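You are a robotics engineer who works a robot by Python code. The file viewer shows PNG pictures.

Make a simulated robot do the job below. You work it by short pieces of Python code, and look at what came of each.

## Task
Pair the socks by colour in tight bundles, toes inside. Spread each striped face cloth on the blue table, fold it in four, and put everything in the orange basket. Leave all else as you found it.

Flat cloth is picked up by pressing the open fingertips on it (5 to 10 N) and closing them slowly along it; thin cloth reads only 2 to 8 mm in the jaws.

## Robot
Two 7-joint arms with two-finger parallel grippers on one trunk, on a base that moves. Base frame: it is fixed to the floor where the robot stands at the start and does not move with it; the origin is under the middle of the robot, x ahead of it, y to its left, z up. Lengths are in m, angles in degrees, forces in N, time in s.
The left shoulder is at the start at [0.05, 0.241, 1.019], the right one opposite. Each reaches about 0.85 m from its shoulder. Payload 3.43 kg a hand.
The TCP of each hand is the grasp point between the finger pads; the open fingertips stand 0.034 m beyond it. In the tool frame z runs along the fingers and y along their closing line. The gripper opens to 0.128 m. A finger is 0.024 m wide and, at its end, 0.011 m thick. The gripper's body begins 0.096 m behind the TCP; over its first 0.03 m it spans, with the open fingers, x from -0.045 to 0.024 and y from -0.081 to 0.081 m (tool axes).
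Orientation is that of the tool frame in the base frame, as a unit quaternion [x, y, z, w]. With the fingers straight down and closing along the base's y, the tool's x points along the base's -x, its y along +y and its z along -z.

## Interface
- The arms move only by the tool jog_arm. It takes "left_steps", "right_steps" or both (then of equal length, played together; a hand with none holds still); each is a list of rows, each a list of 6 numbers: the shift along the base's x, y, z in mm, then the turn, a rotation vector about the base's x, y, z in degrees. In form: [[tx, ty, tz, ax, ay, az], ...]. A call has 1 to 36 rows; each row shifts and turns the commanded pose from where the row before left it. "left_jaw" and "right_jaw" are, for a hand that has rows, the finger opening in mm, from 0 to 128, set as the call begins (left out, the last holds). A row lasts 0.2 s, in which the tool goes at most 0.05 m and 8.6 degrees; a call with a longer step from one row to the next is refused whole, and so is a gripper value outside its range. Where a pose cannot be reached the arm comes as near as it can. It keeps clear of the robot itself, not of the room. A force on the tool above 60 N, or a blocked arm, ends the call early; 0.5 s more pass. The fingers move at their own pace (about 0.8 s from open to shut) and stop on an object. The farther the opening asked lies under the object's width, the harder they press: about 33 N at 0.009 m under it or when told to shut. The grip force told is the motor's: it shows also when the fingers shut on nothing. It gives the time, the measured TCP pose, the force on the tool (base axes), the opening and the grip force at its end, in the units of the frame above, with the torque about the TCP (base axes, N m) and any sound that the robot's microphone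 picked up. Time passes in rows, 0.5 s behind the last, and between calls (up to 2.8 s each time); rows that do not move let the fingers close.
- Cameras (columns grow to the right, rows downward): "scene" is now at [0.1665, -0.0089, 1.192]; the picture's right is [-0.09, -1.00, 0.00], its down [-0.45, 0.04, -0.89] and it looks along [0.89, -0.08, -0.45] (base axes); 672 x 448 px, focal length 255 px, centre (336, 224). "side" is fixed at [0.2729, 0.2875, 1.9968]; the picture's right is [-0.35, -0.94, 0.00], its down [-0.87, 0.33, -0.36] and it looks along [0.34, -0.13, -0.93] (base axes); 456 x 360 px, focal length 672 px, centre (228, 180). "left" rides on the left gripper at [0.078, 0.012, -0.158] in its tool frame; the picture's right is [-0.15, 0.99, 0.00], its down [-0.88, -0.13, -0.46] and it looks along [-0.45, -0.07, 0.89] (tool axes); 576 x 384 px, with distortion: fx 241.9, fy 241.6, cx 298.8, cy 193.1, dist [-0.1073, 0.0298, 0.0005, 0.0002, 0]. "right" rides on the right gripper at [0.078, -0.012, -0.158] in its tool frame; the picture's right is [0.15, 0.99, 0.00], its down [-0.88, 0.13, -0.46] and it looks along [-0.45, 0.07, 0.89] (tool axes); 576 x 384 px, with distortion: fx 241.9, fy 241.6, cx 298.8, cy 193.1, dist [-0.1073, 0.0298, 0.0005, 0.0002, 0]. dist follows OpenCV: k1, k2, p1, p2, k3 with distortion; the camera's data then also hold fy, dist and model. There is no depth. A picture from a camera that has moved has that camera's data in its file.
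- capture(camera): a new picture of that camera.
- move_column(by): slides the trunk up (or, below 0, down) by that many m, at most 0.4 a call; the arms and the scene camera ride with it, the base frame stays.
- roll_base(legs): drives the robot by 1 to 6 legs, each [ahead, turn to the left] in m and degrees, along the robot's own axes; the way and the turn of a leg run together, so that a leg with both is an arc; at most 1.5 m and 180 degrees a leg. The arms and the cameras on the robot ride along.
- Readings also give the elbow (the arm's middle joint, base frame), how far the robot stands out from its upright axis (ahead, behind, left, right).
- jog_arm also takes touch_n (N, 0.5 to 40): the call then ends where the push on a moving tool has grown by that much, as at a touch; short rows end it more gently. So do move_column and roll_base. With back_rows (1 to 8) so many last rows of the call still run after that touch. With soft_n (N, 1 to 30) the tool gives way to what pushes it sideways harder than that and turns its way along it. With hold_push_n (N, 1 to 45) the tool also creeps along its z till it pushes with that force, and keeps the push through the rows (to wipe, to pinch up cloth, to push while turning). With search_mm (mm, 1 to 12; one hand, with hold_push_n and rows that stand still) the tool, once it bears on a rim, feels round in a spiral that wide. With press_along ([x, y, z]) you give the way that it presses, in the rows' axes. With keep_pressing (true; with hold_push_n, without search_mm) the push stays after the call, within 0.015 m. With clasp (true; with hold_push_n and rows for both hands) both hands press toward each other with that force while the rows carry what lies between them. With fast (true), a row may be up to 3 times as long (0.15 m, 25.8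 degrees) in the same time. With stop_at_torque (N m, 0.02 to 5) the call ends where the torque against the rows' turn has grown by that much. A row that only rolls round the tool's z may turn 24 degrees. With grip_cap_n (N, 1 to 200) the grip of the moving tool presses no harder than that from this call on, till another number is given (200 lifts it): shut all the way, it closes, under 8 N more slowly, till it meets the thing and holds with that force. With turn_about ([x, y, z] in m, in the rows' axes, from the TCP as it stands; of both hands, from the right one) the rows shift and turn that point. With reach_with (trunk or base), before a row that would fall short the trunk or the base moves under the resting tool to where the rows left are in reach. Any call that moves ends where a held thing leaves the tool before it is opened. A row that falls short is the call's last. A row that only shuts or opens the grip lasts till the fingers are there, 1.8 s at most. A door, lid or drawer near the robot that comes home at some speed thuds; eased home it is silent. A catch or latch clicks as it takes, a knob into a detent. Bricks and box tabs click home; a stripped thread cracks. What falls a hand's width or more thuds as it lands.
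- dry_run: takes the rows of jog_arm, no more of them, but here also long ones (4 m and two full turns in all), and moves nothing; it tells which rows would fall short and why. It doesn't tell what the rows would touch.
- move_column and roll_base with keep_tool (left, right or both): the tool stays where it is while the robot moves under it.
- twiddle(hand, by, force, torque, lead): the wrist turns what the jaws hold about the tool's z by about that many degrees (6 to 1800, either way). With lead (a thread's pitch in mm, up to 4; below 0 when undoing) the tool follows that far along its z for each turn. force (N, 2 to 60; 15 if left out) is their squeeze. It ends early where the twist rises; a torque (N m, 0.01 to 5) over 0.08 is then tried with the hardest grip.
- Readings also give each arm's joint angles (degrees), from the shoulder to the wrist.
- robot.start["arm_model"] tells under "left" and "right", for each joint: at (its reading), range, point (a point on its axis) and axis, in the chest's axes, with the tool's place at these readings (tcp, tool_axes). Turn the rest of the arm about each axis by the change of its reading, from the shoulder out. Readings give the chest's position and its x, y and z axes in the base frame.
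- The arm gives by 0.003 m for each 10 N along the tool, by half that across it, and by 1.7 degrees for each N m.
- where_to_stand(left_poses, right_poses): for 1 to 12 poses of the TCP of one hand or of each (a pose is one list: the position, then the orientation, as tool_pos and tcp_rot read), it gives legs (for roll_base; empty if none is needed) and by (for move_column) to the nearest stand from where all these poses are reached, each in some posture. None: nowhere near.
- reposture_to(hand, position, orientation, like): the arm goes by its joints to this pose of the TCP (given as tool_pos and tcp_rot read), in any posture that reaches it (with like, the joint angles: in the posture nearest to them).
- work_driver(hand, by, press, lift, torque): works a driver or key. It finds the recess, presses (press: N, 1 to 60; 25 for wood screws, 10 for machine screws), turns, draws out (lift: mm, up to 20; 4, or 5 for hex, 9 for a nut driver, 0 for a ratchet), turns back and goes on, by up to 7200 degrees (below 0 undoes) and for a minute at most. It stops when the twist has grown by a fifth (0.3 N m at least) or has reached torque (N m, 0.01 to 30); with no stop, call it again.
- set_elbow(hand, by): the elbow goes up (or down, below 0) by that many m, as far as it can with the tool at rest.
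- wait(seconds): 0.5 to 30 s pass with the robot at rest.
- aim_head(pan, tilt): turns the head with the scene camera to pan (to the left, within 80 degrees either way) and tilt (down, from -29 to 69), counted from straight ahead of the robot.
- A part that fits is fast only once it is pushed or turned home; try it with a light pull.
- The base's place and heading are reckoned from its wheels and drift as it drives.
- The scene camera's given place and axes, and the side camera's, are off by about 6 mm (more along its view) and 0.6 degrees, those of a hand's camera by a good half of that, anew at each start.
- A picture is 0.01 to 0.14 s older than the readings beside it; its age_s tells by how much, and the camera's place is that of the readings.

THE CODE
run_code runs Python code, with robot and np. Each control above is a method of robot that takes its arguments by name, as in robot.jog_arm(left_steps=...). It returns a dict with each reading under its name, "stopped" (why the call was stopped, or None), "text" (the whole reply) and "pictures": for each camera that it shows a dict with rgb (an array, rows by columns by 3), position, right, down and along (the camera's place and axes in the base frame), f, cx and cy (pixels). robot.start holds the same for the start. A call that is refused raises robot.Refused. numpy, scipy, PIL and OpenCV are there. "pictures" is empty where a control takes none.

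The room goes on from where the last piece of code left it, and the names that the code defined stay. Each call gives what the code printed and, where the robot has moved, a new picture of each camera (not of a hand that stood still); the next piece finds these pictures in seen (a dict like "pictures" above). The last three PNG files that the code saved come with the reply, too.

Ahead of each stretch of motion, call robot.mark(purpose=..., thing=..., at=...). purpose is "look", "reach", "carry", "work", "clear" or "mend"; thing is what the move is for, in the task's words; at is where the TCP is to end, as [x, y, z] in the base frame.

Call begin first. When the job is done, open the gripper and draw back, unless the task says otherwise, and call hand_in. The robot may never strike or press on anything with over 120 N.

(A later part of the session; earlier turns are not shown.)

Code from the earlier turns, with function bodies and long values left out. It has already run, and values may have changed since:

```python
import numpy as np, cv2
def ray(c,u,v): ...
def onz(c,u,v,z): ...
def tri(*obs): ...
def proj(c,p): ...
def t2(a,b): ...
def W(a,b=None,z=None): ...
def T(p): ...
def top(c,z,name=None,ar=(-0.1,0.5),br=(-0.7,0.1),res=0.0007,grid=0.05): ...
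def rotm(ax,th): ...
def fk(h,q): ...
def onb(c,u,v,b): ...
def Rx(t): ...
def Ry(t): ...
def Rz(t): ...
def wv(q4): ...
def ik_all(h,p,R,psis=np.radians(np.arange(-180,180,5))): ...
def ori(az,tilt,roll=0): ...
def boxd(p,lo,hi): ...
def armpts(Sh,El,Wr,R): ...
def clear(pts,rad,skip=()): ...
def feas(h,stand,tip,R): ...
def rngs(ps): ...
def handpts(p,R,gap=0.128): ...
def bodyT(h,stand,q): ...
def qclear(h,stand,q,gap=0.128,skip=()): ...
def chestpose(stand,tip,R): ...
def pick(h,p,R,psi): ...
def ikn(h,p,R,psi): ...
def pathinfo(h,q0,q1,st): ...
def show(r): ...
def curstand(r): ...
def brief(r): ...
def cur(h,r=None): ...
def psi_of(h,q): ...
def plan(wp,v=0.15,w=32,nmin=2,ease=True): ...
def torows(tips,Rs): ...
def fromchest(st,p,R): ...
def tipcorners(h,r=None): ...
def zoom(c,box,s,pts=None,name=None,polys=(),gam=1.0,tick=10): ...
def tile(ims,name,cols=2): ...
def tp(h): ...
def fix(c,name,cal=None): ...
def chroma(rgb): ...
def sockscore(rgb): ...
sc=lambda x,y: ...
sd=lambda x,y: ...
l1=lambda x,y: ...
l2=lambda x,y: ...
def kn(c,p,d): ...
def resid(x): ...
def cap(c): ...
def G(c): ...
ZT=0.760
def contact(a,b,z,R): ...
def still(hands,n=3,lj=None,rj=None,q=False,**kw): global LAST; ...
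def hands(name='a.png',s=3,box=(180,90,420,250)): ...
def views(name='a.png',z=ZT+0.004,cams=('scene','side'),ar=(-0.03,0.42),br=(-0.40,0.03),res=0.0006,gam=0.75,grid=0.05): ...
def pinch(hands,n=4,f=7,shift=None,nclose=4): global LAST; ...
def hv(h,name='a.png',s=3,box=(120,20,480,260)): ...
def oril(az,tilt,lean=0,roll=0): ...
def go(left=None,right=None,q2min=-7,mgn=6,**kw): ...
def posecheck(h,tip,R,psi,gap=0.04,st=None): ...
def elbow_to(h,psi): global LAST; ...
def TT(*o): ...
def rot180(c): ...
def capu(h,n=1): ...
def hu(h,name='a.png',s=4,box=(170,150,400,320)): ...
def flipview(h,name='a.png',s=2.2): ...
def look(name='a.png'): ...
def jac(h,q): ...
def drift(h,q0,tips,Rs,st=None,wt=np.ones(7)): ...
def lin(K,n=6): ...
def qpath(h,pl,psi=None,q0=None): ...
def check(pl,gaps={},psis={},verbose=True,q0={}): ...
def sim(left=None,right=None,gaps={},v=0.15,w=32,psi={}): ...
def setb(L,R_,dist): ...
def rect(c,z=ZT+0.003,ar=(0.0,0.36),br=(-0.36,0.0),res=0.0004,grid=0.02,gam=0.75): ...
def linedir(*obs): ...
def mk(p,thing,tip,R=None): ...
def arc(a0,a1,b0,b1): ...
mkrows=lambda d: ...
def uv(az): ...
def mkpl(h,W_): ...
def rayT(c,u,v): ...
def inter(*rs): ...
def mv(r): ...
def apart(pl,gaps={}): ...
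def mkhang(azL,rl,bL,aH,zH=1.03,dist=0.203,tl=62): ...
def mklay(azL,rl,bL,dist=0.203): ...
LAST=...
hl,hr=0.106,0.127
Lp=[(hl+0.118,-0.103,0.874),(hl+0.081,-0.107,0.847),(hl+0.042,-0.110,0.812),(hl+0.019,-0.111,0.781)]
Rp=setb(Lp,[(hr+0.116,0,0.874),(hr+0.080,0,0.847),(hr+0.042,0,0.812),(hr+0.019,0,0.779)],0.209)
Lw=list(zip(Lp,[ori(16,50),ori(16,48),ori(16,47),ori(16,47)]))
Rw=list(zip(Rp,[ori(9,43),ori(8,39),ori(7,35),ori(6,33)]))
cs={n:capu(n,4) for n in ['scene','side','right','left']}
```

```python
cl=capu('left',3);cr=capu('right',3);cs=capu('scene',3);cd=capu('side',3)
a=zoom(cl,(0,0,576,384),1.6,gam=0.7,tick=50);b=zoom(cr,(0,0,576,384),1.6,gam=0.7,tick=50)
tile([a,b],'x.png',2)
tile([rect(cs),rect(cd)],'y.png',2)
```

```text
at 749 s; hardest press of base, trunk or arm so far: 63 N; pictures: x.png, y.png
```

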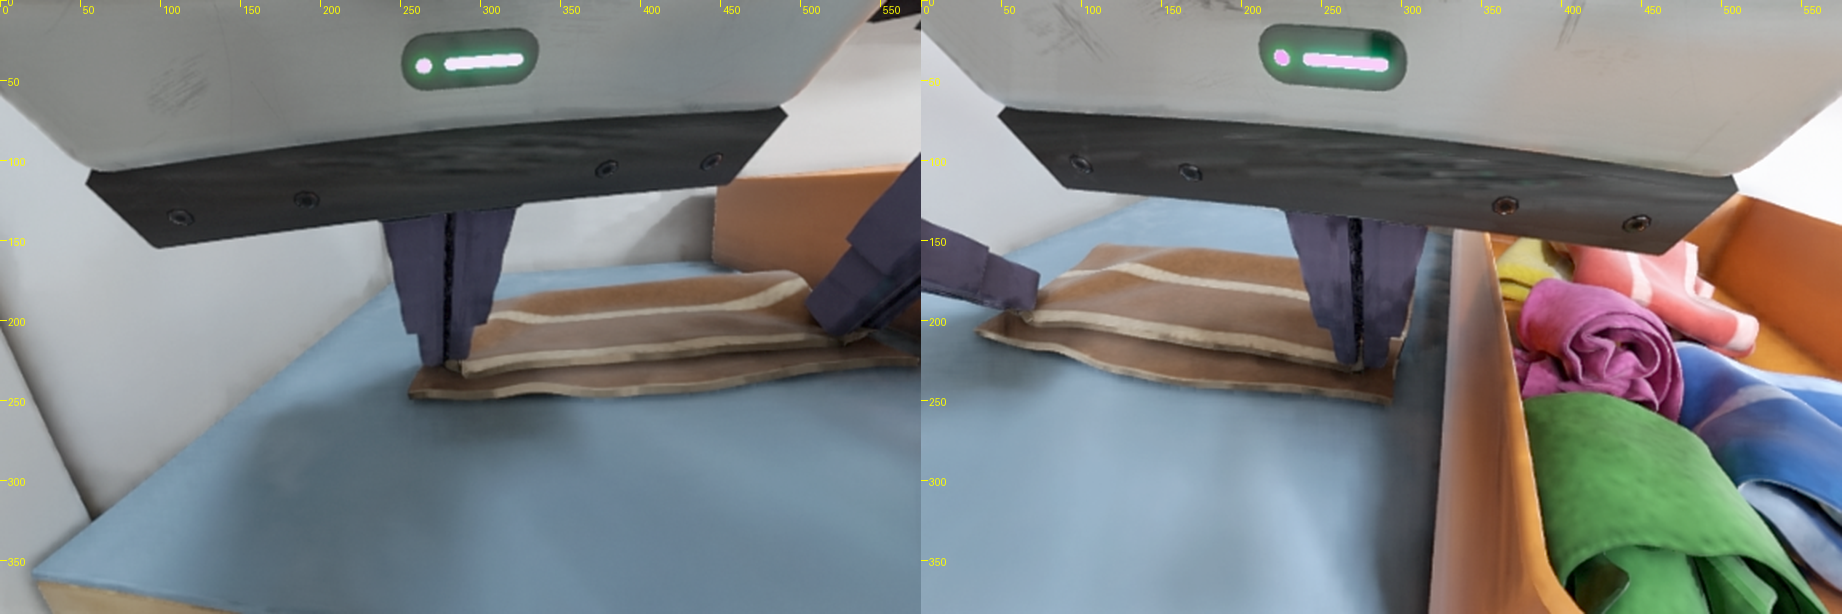

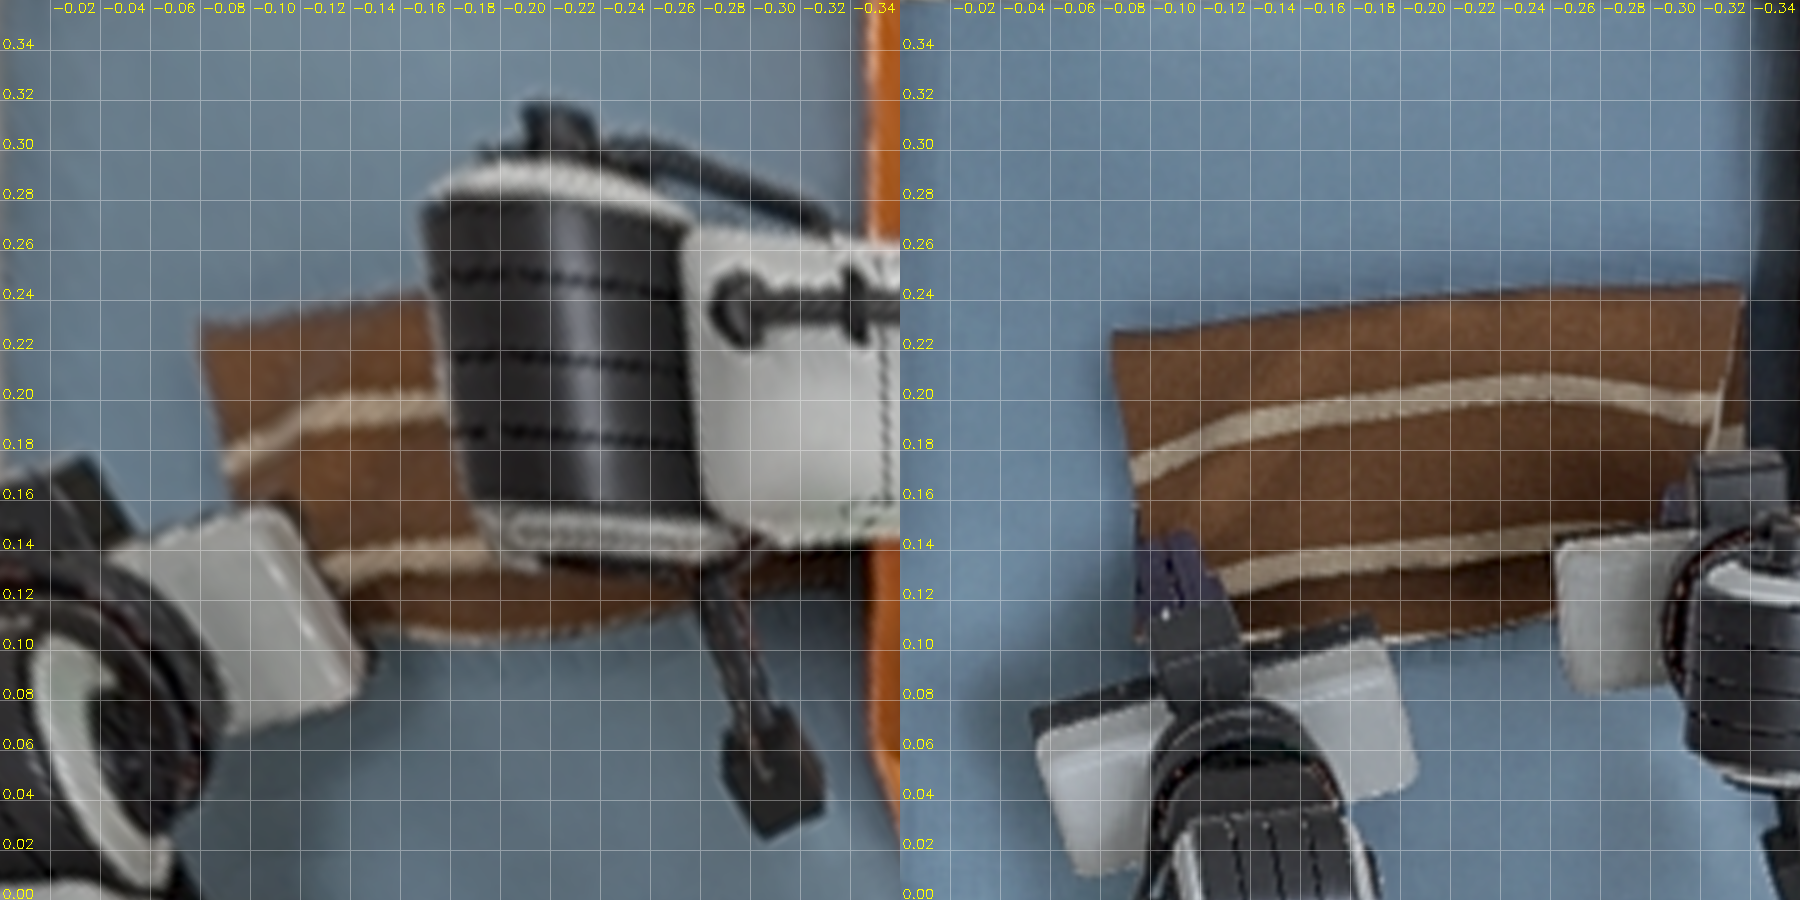

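```python
Lw=[((0.1095,-0.1115,0.7805),ori(16,47))];Rw=[((0.130,-0.319,0.778),ori(6,33))]
pl=sim(Lw,Rw,gaps={'left':2,'right':2},v=0.05)
mk('work','brown face cloth',Lw[-1][0],Lw[-1][1])
go(left=Lw,right=Rw,v=0.04)
cl=capu('left',3);cr=capu('right',3);cs=capu('scene',3);cd=capu('side',3)
a=zoom(cl,(200,130,576,300),2.4,gam=0.7,tick=50);b=zoom(cr,(0,130,376,300),2.4,gam=0.7,tick=50)
tile([a,b],'x.png',2)
tile([rect(cs),rect(cd)],'y.png',2)
```

```text
chk left rows 3 psi 12>12 arm 0.064 handle@3 hand 0.068 wall@0 joint (31.9, 'q2', 0) q2min 9 qend [  9.  10.  -7. 104.   3. -66.  11.]
  chk right rows 3 psi 66>65 arm 0.055 bL@3 hand 0.018 bL@3 joint (22.2, 'q2', 0) q2min -1 qend [ 60.  -0. -82.  76.  26. -86.  85.]
  hands apart 0.029
  chk left rows 4 psi 12>12 arm 0.064 handle@4 hand 0.068 wall@0 joint (31.9, 'q2', 0) q2min 9 qend [  9.  10.  -7. 104.   3. -66.  11.]
  chk right rows 4 psi 66>65 arm 0.055 bL@4 hand 0.018 bL@4 joint (22.2, 'q2', 0) q2min -1 qend [ 60.  -0. -82.  76.  26. -86.  85.]
  hands apart 0.029
t 750.1 stopped None stand [-0.403 -0.506 15.12   1.169]
  left tip [ 0.11   -0.1119  0.7799] az/tilt [16. 47.] F [0.7 1.6 3.8] gap 0.0014 grip 27.8 q [9.3, 9.5, -7.4, 104.3, 2.4, -65.8, 11.4] elb [-0.364 -0.195  0.87 ]
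  right tip [ 0.1306 -0.3187  0.7782] az/tilt [ 6.2 33. ] F [ 1.7  0.9 -1.4] gap 0.0024 grip 33.0 q [60.8, -0.2, -83.0, 75.7, 27.3, -85.6, 84.7] elb [-0.035 -0.634  1.02 ]
   left joints allow a turn about the tool's z of [290.0, -30.0]
   right joints allow a turn about the tool's z of [120.0, -280.0]
   hardest press of base, trunk or arm so far 63 N
   stops so far 2
  psi [12, 66]
at 750 s; hardest press of base, trunk or arm so far: 63 N; pictures: scene, right, left, side, x.png, y.png
```

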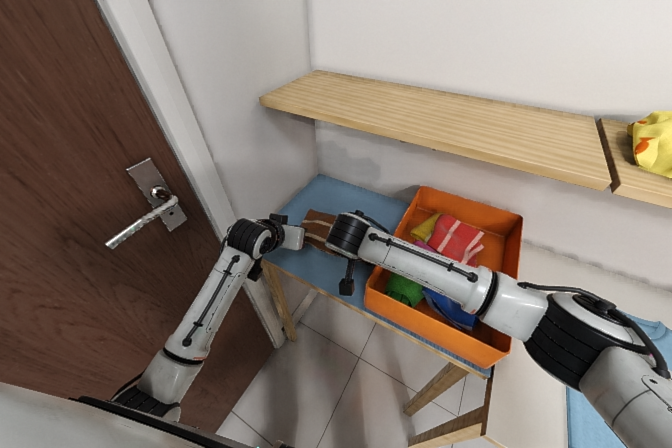

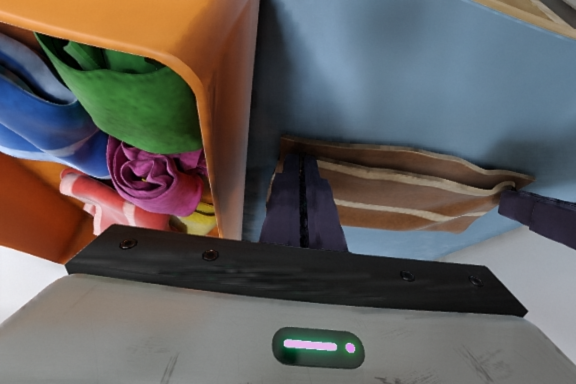

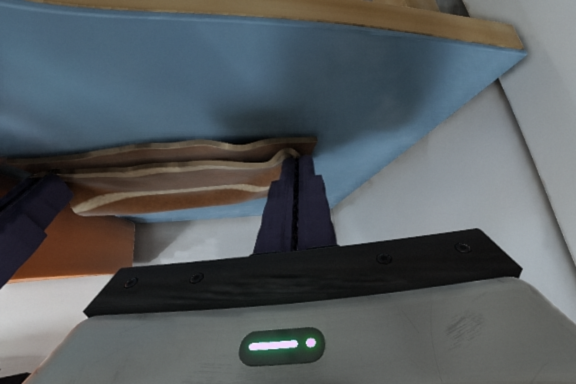

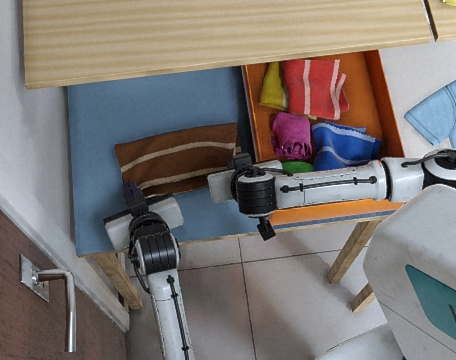

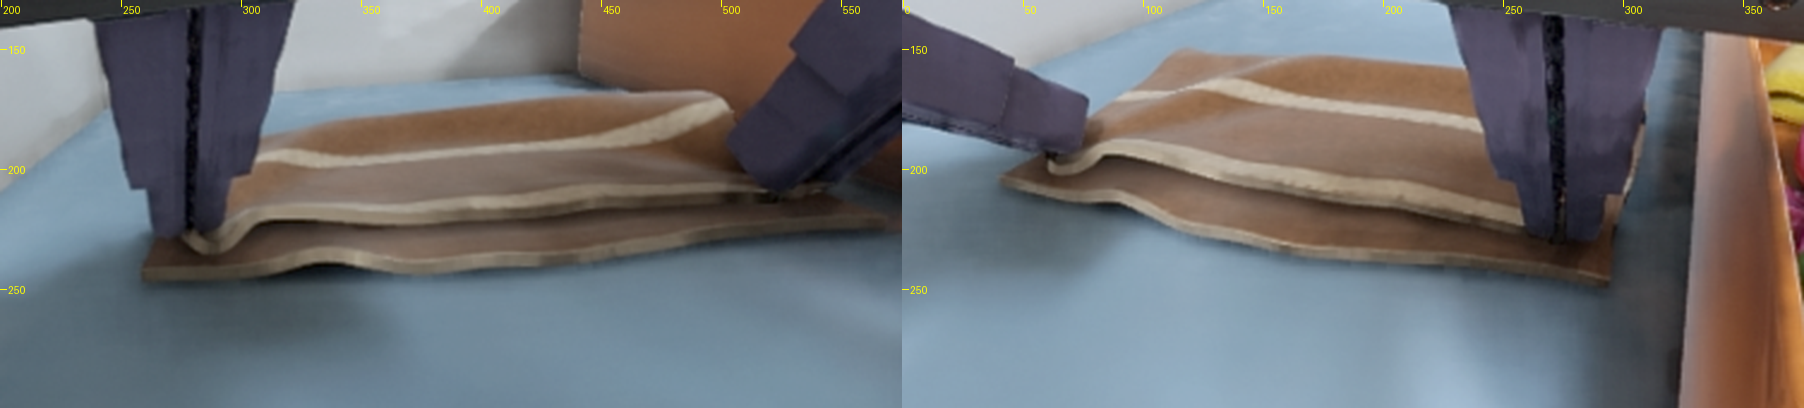

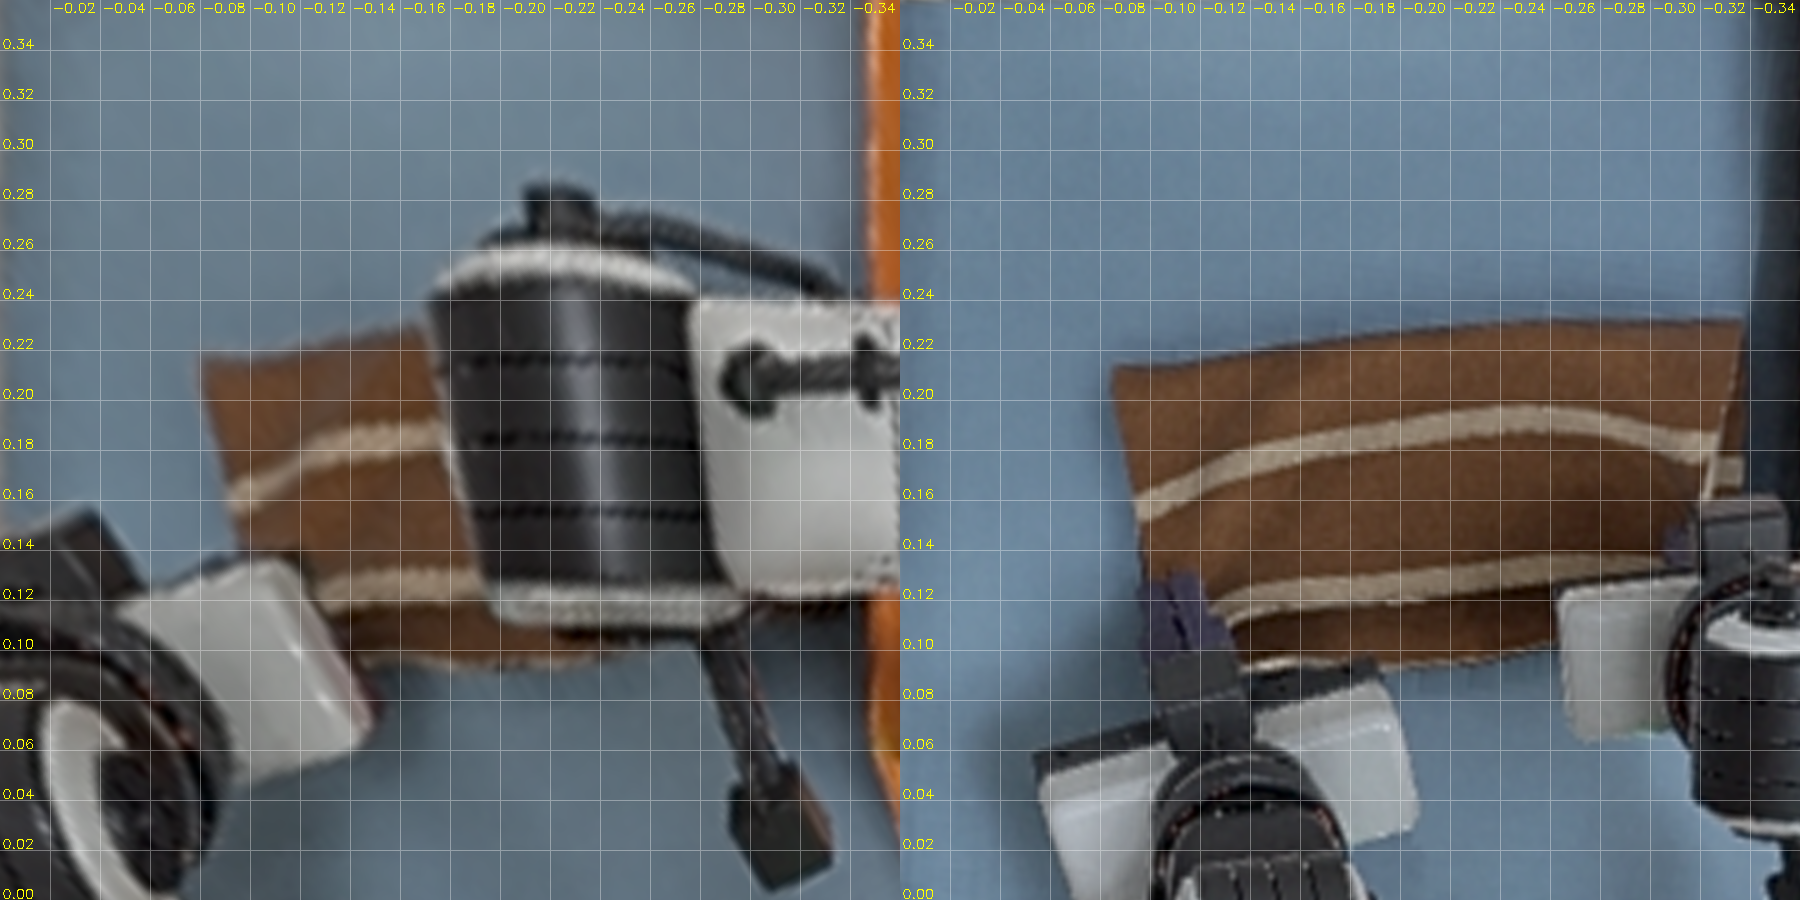

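```python
print(T(cd['position']),T(cl['position']),T(cr['position']))
for nm,p,q in [('top hump',(307,219),(84,192)),('top dip',(290,234),(67,201)),('hem bump',(335,241),(88,213)),('hem Lcorner',(258.5,246),(41,206)),('hem Rcorner',(568,223),(293.5,249))]:
    print(nm,TT((cl,*p),(cr,*q)))
for u,v in [(380,244),(430,241),(480,232)]: print('hem L',T(onz(cl,u,v,ZT)).round(4))
for u,v in [(130,227),(170,237),(220,240),(260,246)]: print('hem R',T(onz(cr,u,v,ZT)).round(4))
for z in (0.772,0.778,0.784):
    print(z,[T(onz(cl,u,v,z)).round(3)[:2] for u,v in [(380,223),(430,217),(480,213)]],[T(onz(cr,u,v,z)).round(3)[:2] for u,v in [(130,203),(170,211),(220,217),(255,224)]])
```

```text
[-0.3631 -0.2427  2.0045] [-0.0757 -0.154   0.8544] [-0.0341 -0.3452  0.8992]
top hump (array([ 0.1045, -0.1383,  0.7763]), [0.0003, 0.0003])
top dip (array([ 0.095 , -0.1248,  0.7684]), [0.0001, 0.0001])
hem bump (array([ 0.0872, -0.1589,  0.7673]), [0.0012, 0.0012])
hem Lcorner (array([ 0.0858, -0.1008,  0.7628]), [0.0, 0.0])
hem Rcorner (array([ 0.1127, -0.337 ,  0.7617]), [0.0008, 0.0008])
hem L [ 0.0921 -0.1925  0.76  ]
hem L [ 0.0946 -0.2294  0.76  ]
hem L [ 0.1063 -0.2715  0.76  ]
hem R [ 0.0928 -0.197   0.76  ]
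hem R [ 0.0936 -0.2365  0.76  ]
hem R [ 0.1042 -0.2767  0.76  ]
hem R [ 0.1081 -0.3102  0.76  ]
0.772 [array([ 0.103, -0.195]), array([ 0.111, -0.235]), array([ 0.115, -0.275])] [array([ 0.109, -0.186]), array([ 0.112, -0.227]), array([ 0.119, -0.271]), array([ 0.12 , -0.302])]
0.778 [array([ 0.09 , -0.192]), array([ 0.098, -0.229]), array([ 0.101, -0.266])] [array([ 0.103, -0.193]), array([ 0.105, -0.232]), array([ 0.112, -0.274]), array([ 0.112, -0.304])]
0.784 [array([ 0.077, -0.189]), array([ 0.084, -0.223]), array([ 0.088, -0.257])] [array([ 0.096, -0.201]), array([ 0.098, -0.238]), array([ 0.104, -0.278]), array([ 0.105, -0.306])]
at 750 s; hardest press of base, trunk or arm so far: 63 N; pictures: none, as the robot has not moved
```

```python
RLf=ori(16,47);RRf=ori(6,33)
Lp=[(0.130,-0.1105,0.818),(0.152,-0.109,0.852),(0.158,-0.1085,0.869)]
Rp=[(a+0.0215,-0.3185,z-0.001) for a,b,z in Lp]
Lw=[(p,RLf) for p in Lp];Rw=[(p,RRf) for p in Rp]
print([np.linalg.norm(np.array(p)-np.array(q)).round(4) for p,q in zip(Lp,Rp)])
mk('work','brown face cloth',Lw[-1][0],Lw[-1][1])
go(left=Lw,right=Rw,v=0.08)
cl=capu('left',3);cr=capu('right',3);cs=capu('scene',3);cd=capu('side',3)
a=zoom(cl,(180,130,576,384),2.2,gam=0.7,tick=50);b=zoom(cr,(0,130,396,384),2.2,gam=0.7,tick=50)
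tile([a,b],'x.png',2)
tile([rect(cs),rect(cd)],'y.png',2)
```

```text
[np.float64(0.2091), np.float64(0.2106), np.float64(0.2111)]
  chk left rows 8 psi 12>11 arm 0.061 handle@7 hand 0.066 wall@8 joint (31.0, 'q2', 8) q2min 8 qend [ 24.   8.  -8. 102.   4. -79.  10.]
  chk right rows 8 psi 66>67 arm 0.055 bL@0 hand 0.018 bL@0 joint (22.8, 'q2', 0) q2min -0 qend [ 70.  -0. -76.  73.  34. -89.  77.]
  hands apart 0.029
t 752.7 stopped None stand [-0.403 -0.505 15.12   1.168]
  left tip [ 0.1582 -0.1084  0.8688] az/tilt [16. 47.] F [0.1 1.6 0.6] gap 0.0014 grip 27.4 q [24.5, 8.0, -8.1, 102.2, 3.6, -78.9, 10.6] elb [-0.288 -0.183  0.897]
  right tip [ 0.1788 -0.3182  0.8675] az/tilt [ 5.8 32.8] F [-1.1  0.  -2.3] gap 0.0024 grip 33.1 q [70.2, -0.3, -76.1, 72.8, 34.7, -89.5, 76.6] elb [-0.014 -0.628  1.067]
   left joints allow a turn about the tool's z of [280.0, -80.0]
   right joints allow a turn about the tool's z of [120.0, -270.0]
   hardest press of base, trunk or arm so far 63 N
   stops so far 2
  psi [11, 67]
at 753 s; hardest press of base, trunk or arm so far: 63 N; pictures: scene, right, left, side, x.png, y.png
```

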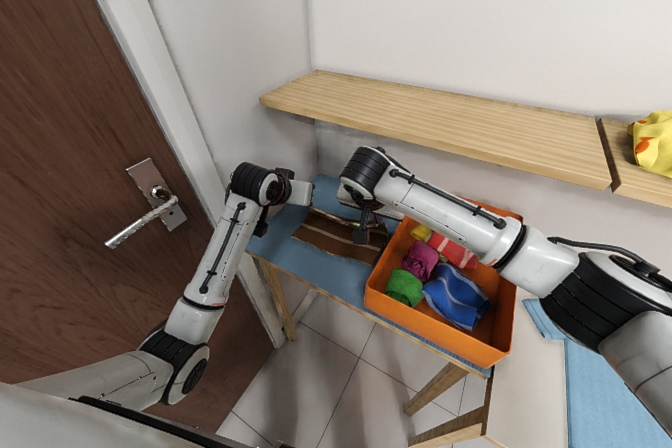

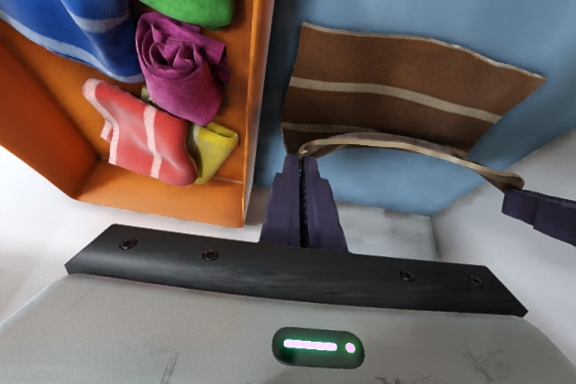

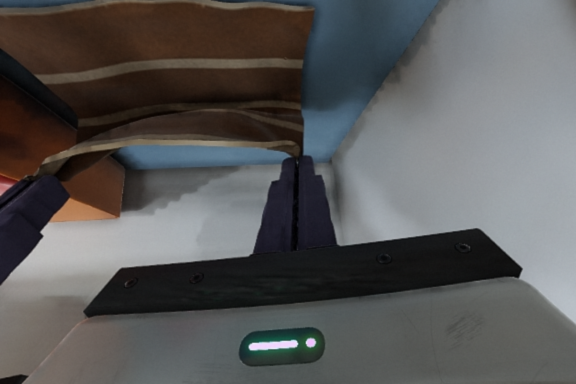

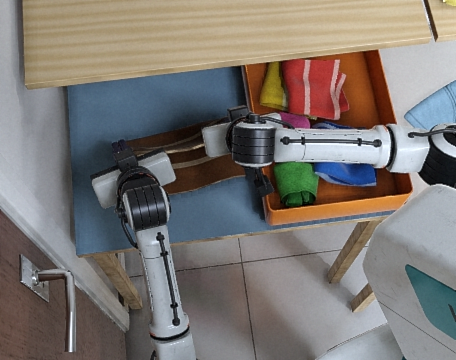

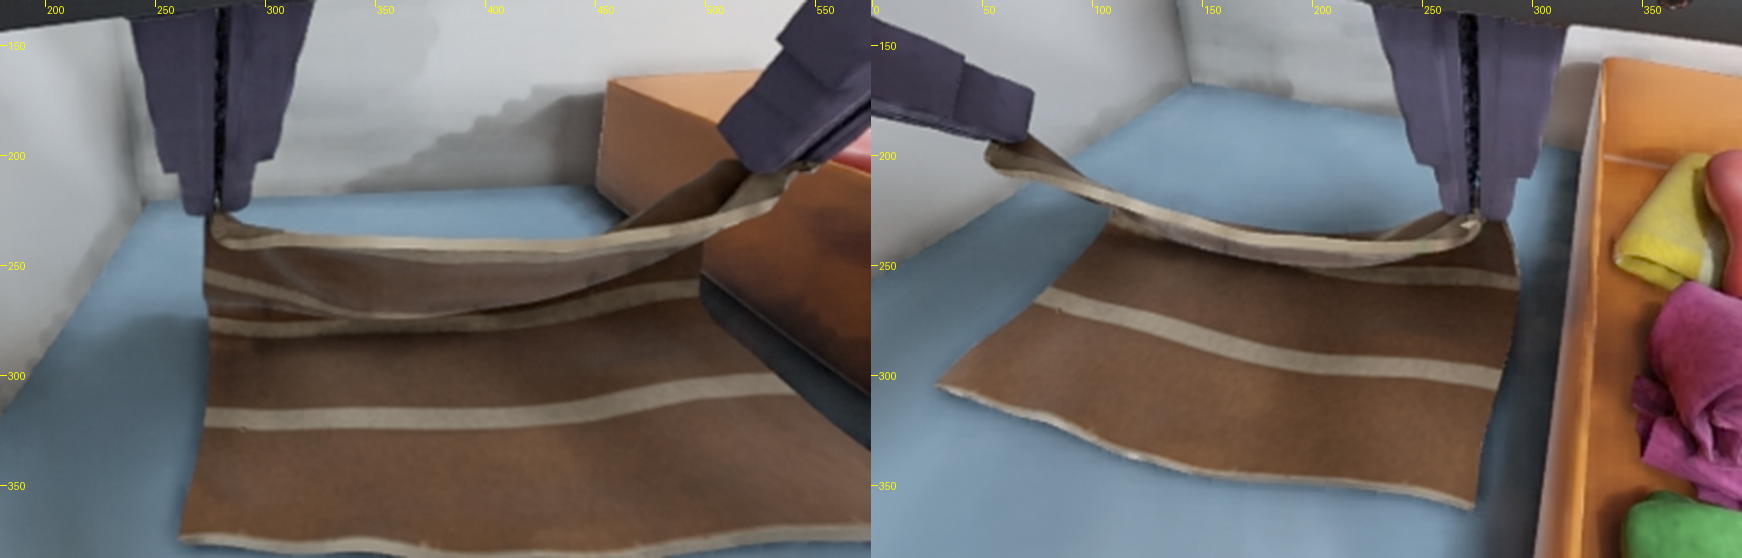

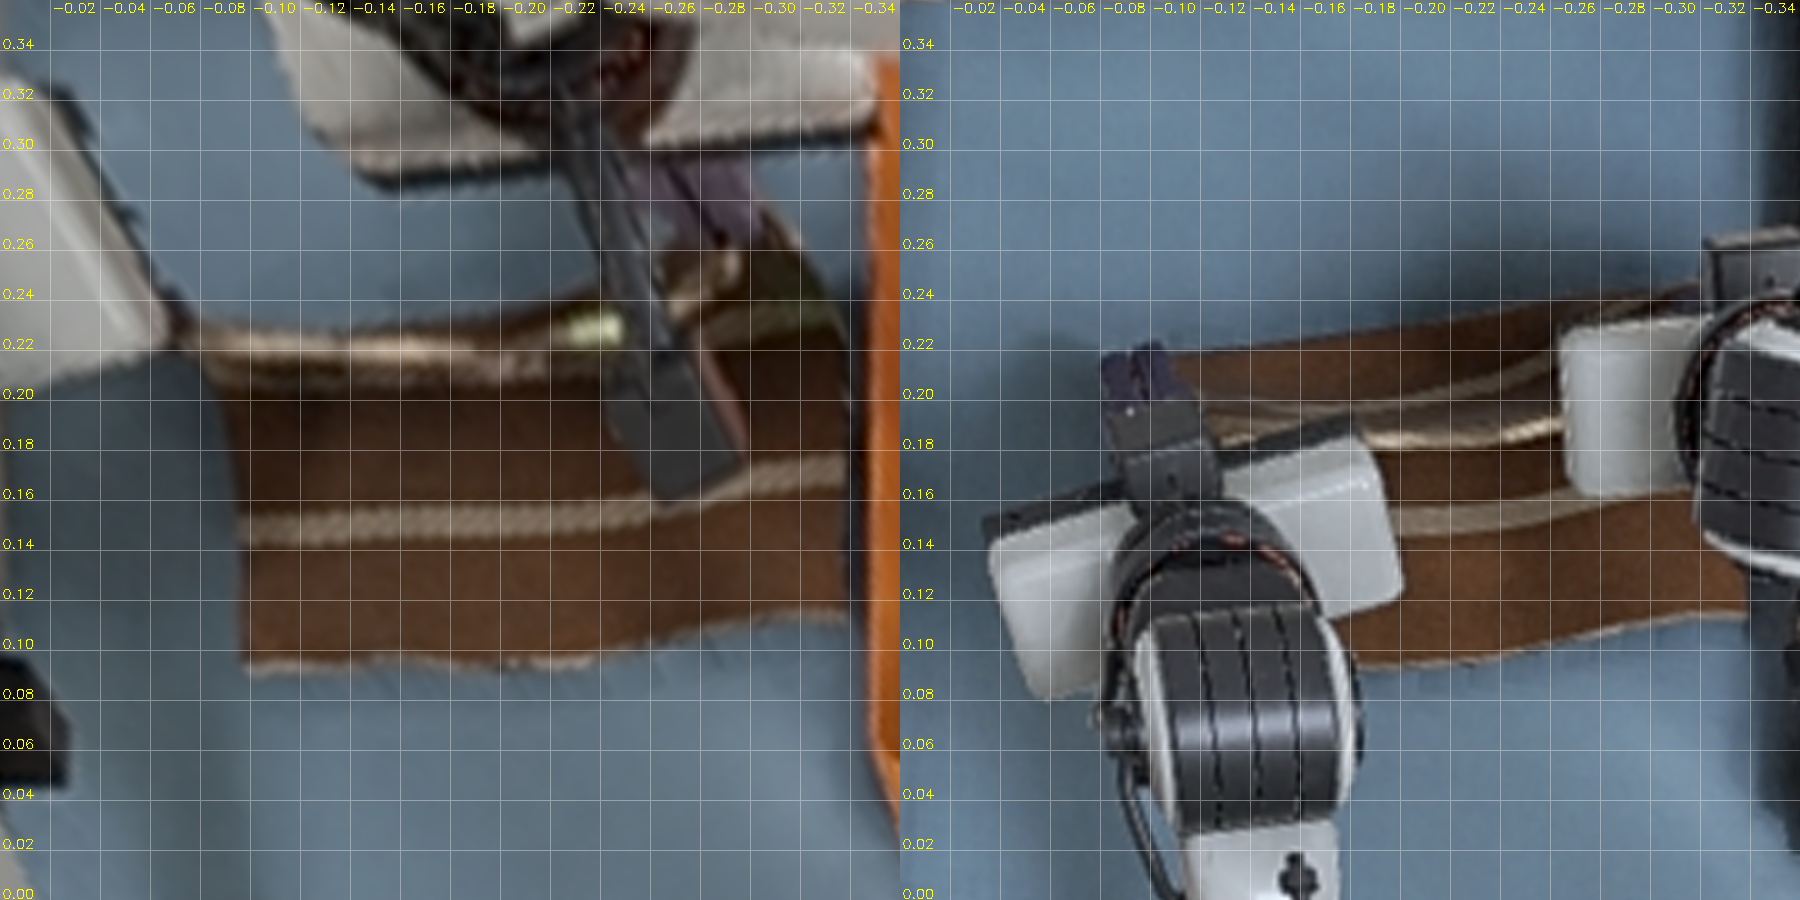

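```python
for nm,p,q in [('mid stripe R',(497,261),(294,258)),('q stripe L',(273,319),(76,264)),('q stripe R',(532,303),(285,302)),('hem Lcorner',(261,376),(29,305))]:
    print(nm,TT((cl,*p),(cr,*q)))
print('hem R',T(onz(cr,273,360,ZT+.001)).round(4))
for z in (0.764,0.77,0.776): print(z,T(onz(cl,274,278,z)).round(4),T(onz(cl,380,279,z)).round(4),T(onz(cr,235,254,z)).round(4))
```

```text
mid stripe R (array([ 0.2236, -0.3361,  0.7766]), [0.0001, 0.0001])
q stripe L (array([ 0.1414, -0.0986,  0.769 ]), [0.001, 0.001])
q stripe R (array([ 0.1726, -0.3363,  0.7638]), [0.0015, 0.0015])
hem Lcorner (array([ 0.0887, -0.0994,  0.7663]), [0.0005, 0.0005])
hem R [ 0.1127 -0.338   0.761 ]
0.764 [ 0.2111 -0.0854  0.764 ] [ 0.2114 -0.2073  0.764 ] [ 0.2199 -0.2629  0.764 ]
0.77 [ 0.2031 -0.0876  0.77  ] [ 0.2035 -0.2054  0.77  ] [ 0.2144 -0.265   0.77  ]
0.776 [ 0.1951 -0.0898  0.776 ] [ 0.1955 -0.2035  0.776 ] [ 0.2089 -0.2672  0.776 ]
at 753 s; hardest press of base, trunk or arm so far: 63 N; pictures: none, as the robot has not moved
```

```python
Lp=[(0.141,-0.109,0.863),(0.123,-0.110,0.838),(0.109,-0.111,0.809),(0.101,-0.1115,0.788),(0.099,-0.1115,0.7805)]
Rp=[(a+0.021,-0.3195,z-0.0015) for a,b,z in Lp]
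Lw=[(p,RLf) for p in Lp];Rw=[(p,RRf) for p in Rp]
mk('work','brown face cloth',Lw[-1][0],Lw[-1][1])
go(left=Lw,right=Rw,v=0.06)
cl=capu('left',3);cr=capu('right',3);cs=capu('scene',3);cd=capu('side',3)
a=zoom(cl,(200,130,576,300),2.4,gam=0.7,tick=50);b=zoom(cr,(0,130,376,300),2.4,gam=0.7,tick=50)
tile([a,b],'x.png',2)
tile([rect(cs),rect(cd)],'y.png',2)
```

```text
chk left rows 11 psi 11>13 arm 0.060 handle@2 hand 0.064 handle@5 joint (31.0, 'q2', 0) q2min 8 qend [  7.  10.  -7. 107.   3. -66.  11.]
  chk right rows 11 psi 67>66 arm 0.056 bL@11 hand 0.018 bL@11 joint (22.8, 'q2', 0) q2min -0 qend [ 60.  -0. -84.  78.  27. -87.  86.]
  hands apart 0.030
t 755.4 stopped None stand [-0.403 -0.506 15.12   1.169]
  left tip [ 0.0988 -0.1116  0.7807] az/tilt [15.5 46.5] F [-0.9  1.6  2.1] gap 0.0014 grip 27.5 q [7.7, 10.1, -6.7, 106.5, 3.6, -66.9, 10.6] elb [-0.373 -0.194  0.869]
  right tip [ 0.1201 -0.3203  0.7789] az/tilt [ 6.1 33.3] F [-0.4 -0.6  1.9] gap 0.0024 grip 33.3 q [60.2, 0.2, -83.6, 78.2, 26.4, -87.2, 86.6] elb [-0.036 -0.636  1.017]
   left joints allow a turn about the tool's z of [290.0, -30.0]
   right joints allow a turn about the tool's z of [120.0, -280.0]
   hardest press of base, trunk or arm so far 63 N
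   stops so far 2
  psi [13, 66]
at 755 s; hardest press of base, trunk or arm so far: 63 N; pictures: scene, right, left, side, x.png, y.png
```

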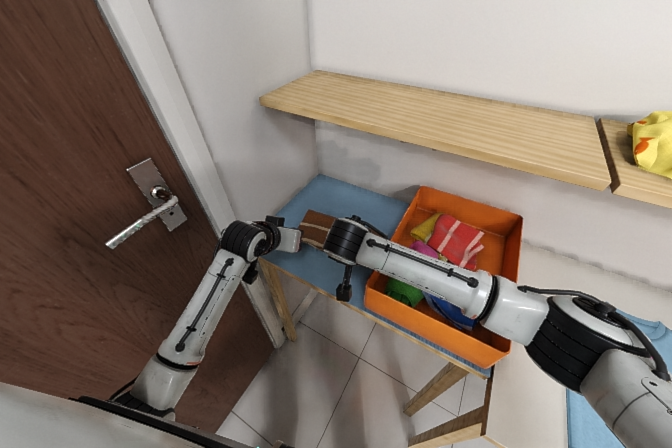

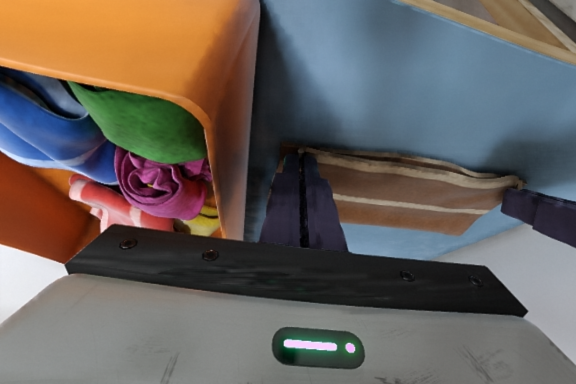

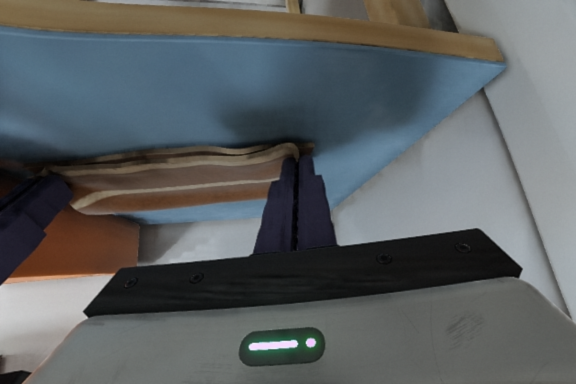

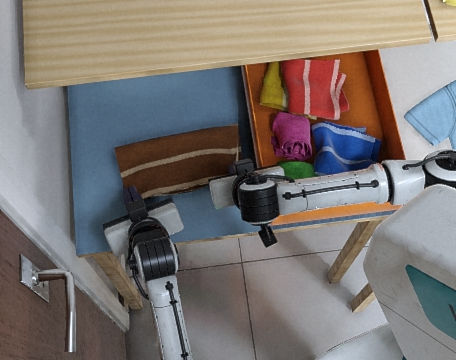

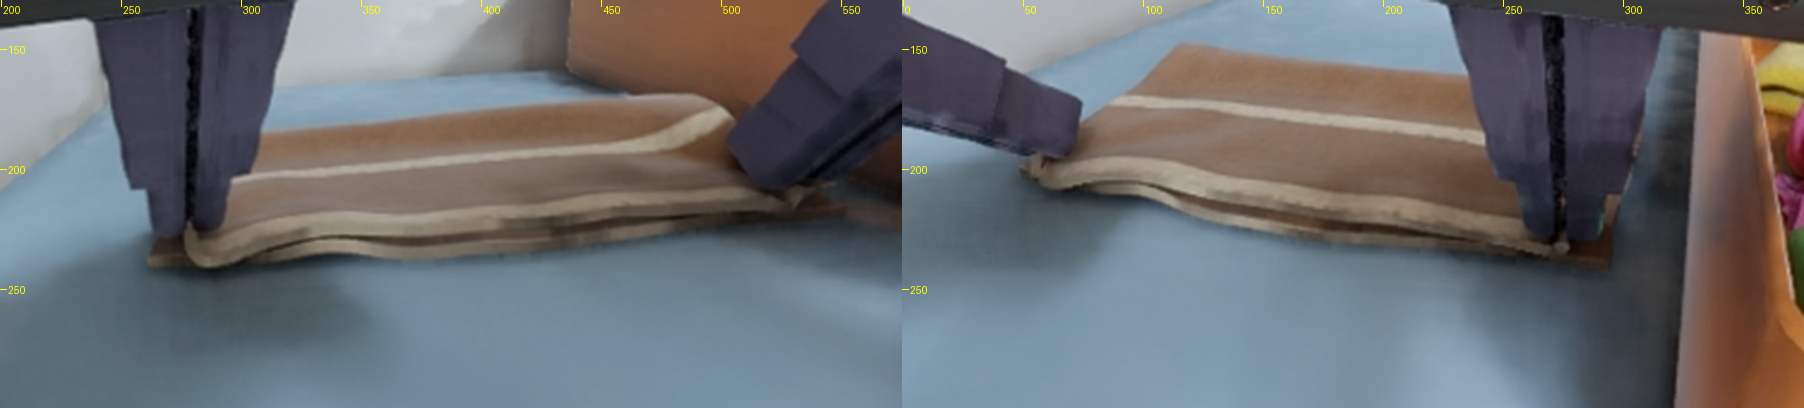

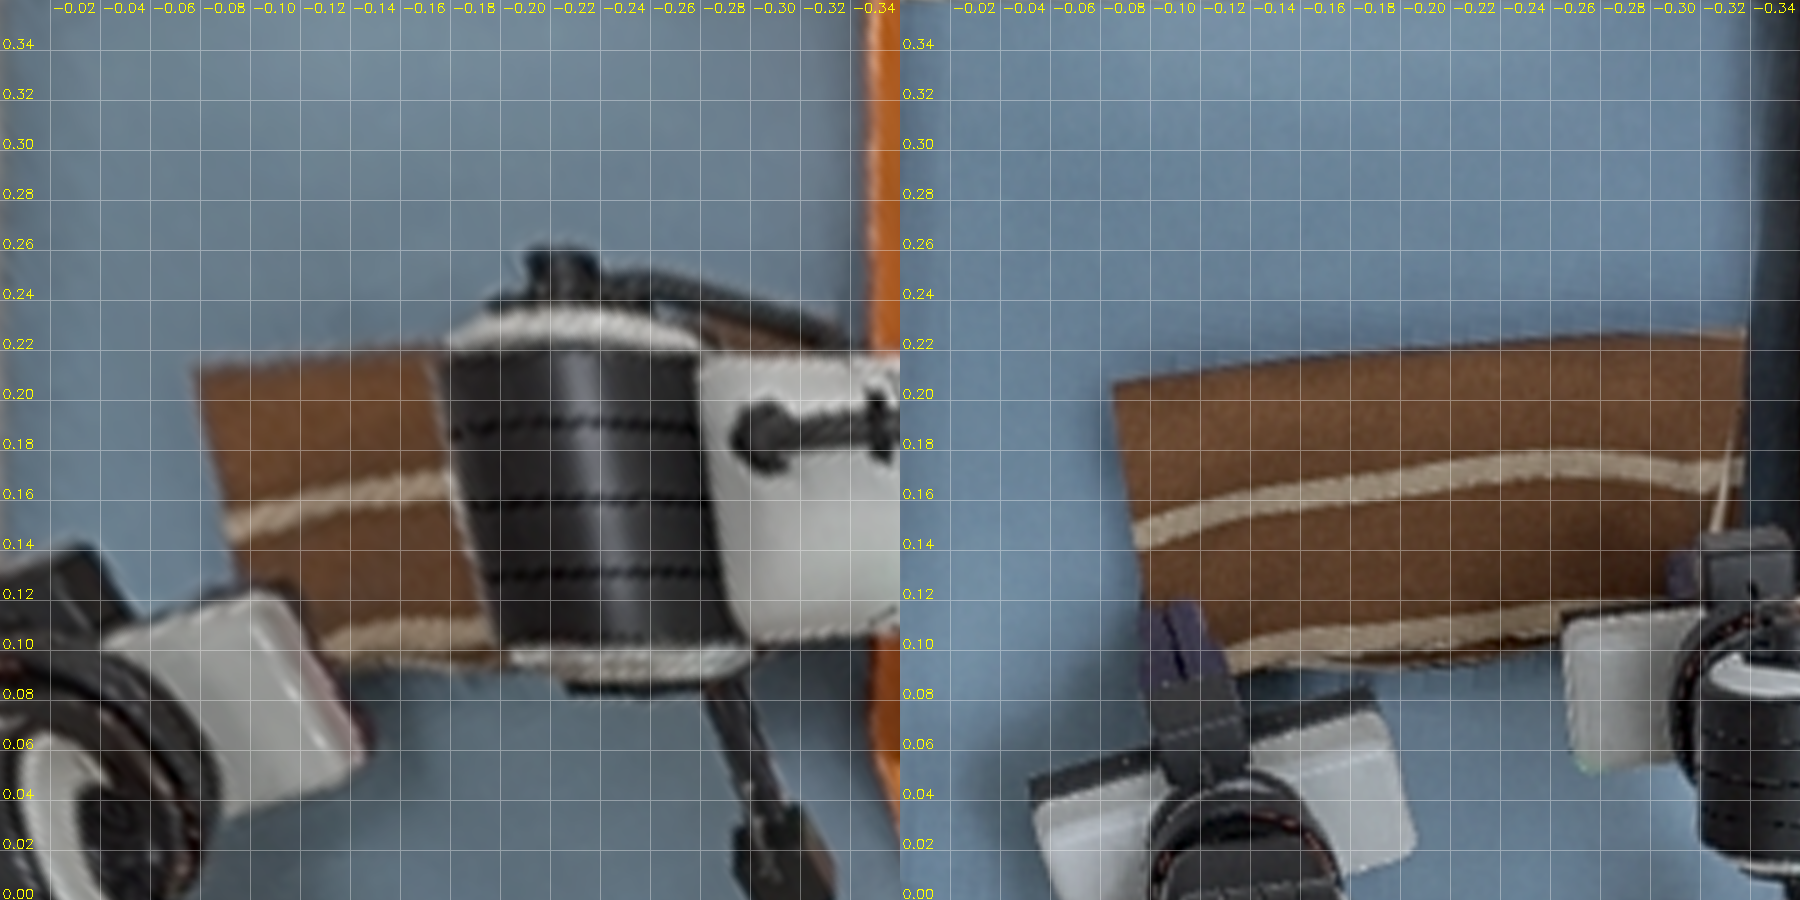

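```python
Lw=[((0.097,-0.1115,0.80),RLf),((0.099,-0.110,0.825),ori(15.5,43))]
Rw=[((0.119,-0.319,0.80),RRf),((0.121,-0.3165,0.825),ori(7,33))]
pl=sim(Lw,Rw,gaps={'left':22,'right':22},v=0.08)
mk('clear','brown face cloth',Lw[-1][0],Lw[-1][1])
still(['left','right'],3,lj=22,rj=22,q=True)
go(left=Lw,right=Rw,v=0.08)
cl=capu('left',3);cr=capu('right',3);cs=capu('scene',3);cd=capu('side',3)
a=zoom(cl,(200,130,576,330),2.4,gam=0.7,tick=50);b=zoom(cr,(0,130,376,330),2.4,gam=0.7,tick=50)
tile([a,b],'x.png',2)
tile([rect(cs),rect(cd)],'y.png',2)
```

```text
chk left rows 4 psi 13>13 arm 0.055 handle@4 hand 0.052 handle@4 joint (33.1, 'q2', 0) q2min 10 qend [ 14.  11.  -6. 110.   6. -80.  10.]
  chk right rows 4 psi 66>66 arm 0.055 bL@0 hand 0.008 bL@0 joint (23.1, 'q2', 0) q2min 0 qend [ 64.   0. -81.  82.  30. -92.  84.]
  hands apart 0.029
  chk left rows 4 psi 13>13 arm 0.055 handle@4 hand 0.052 handle@4 joint (33.1, 'q2', 0) q2min 10 qend [ 14.  11.  -6. 110.   6. -80.  10.]
  chk right rows 4 psi 66>66 arm 0.055 bL@0 hand 0.008 bL@0 joint (23.2, 'q6', 4) q2min 0 qend [ 64.   0. -81.  82.  30. -92.  84.]
  hands apart 0.029
t 762.2 stopped None stand [-0.403 -0.505 15.126  1.169]
  left tip [ 0.0986 -0.1097  0.8252] az/tilt [15.7 43.3] F [-1.1  4.   2.9] gap 0.0224 grip 0.1 q [13.9, 10.7, -6.3, 110.2, 5.8, -79.8, 9.7] elb [-0.343 -0.182  0.877]
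  right tip [ 0.1212 -0.3162  0.8242] az/tilt [ 6.9 32.9] F [ 0.4  0.2 -2.4] gap 0.0224 grip 0.1 q [63.6, 0.1, -79.9, 81.4, 29.5, -92.0, 83.9] elb [-0.027 -0.634  1.034]
   left joints allow a turn about the tool's z of [280.0, -40.0]
   right joints allow a turn about the tool's z of [120.0, -280.0]
   hardest press of base, trunk or arm so far 63 N
   stops so far 2
  psi [13, 65]
at 762 s; hardest press of base, trunk or arm so far: 63 N; pictures: scene, right, left, side, x.png, y.png
```

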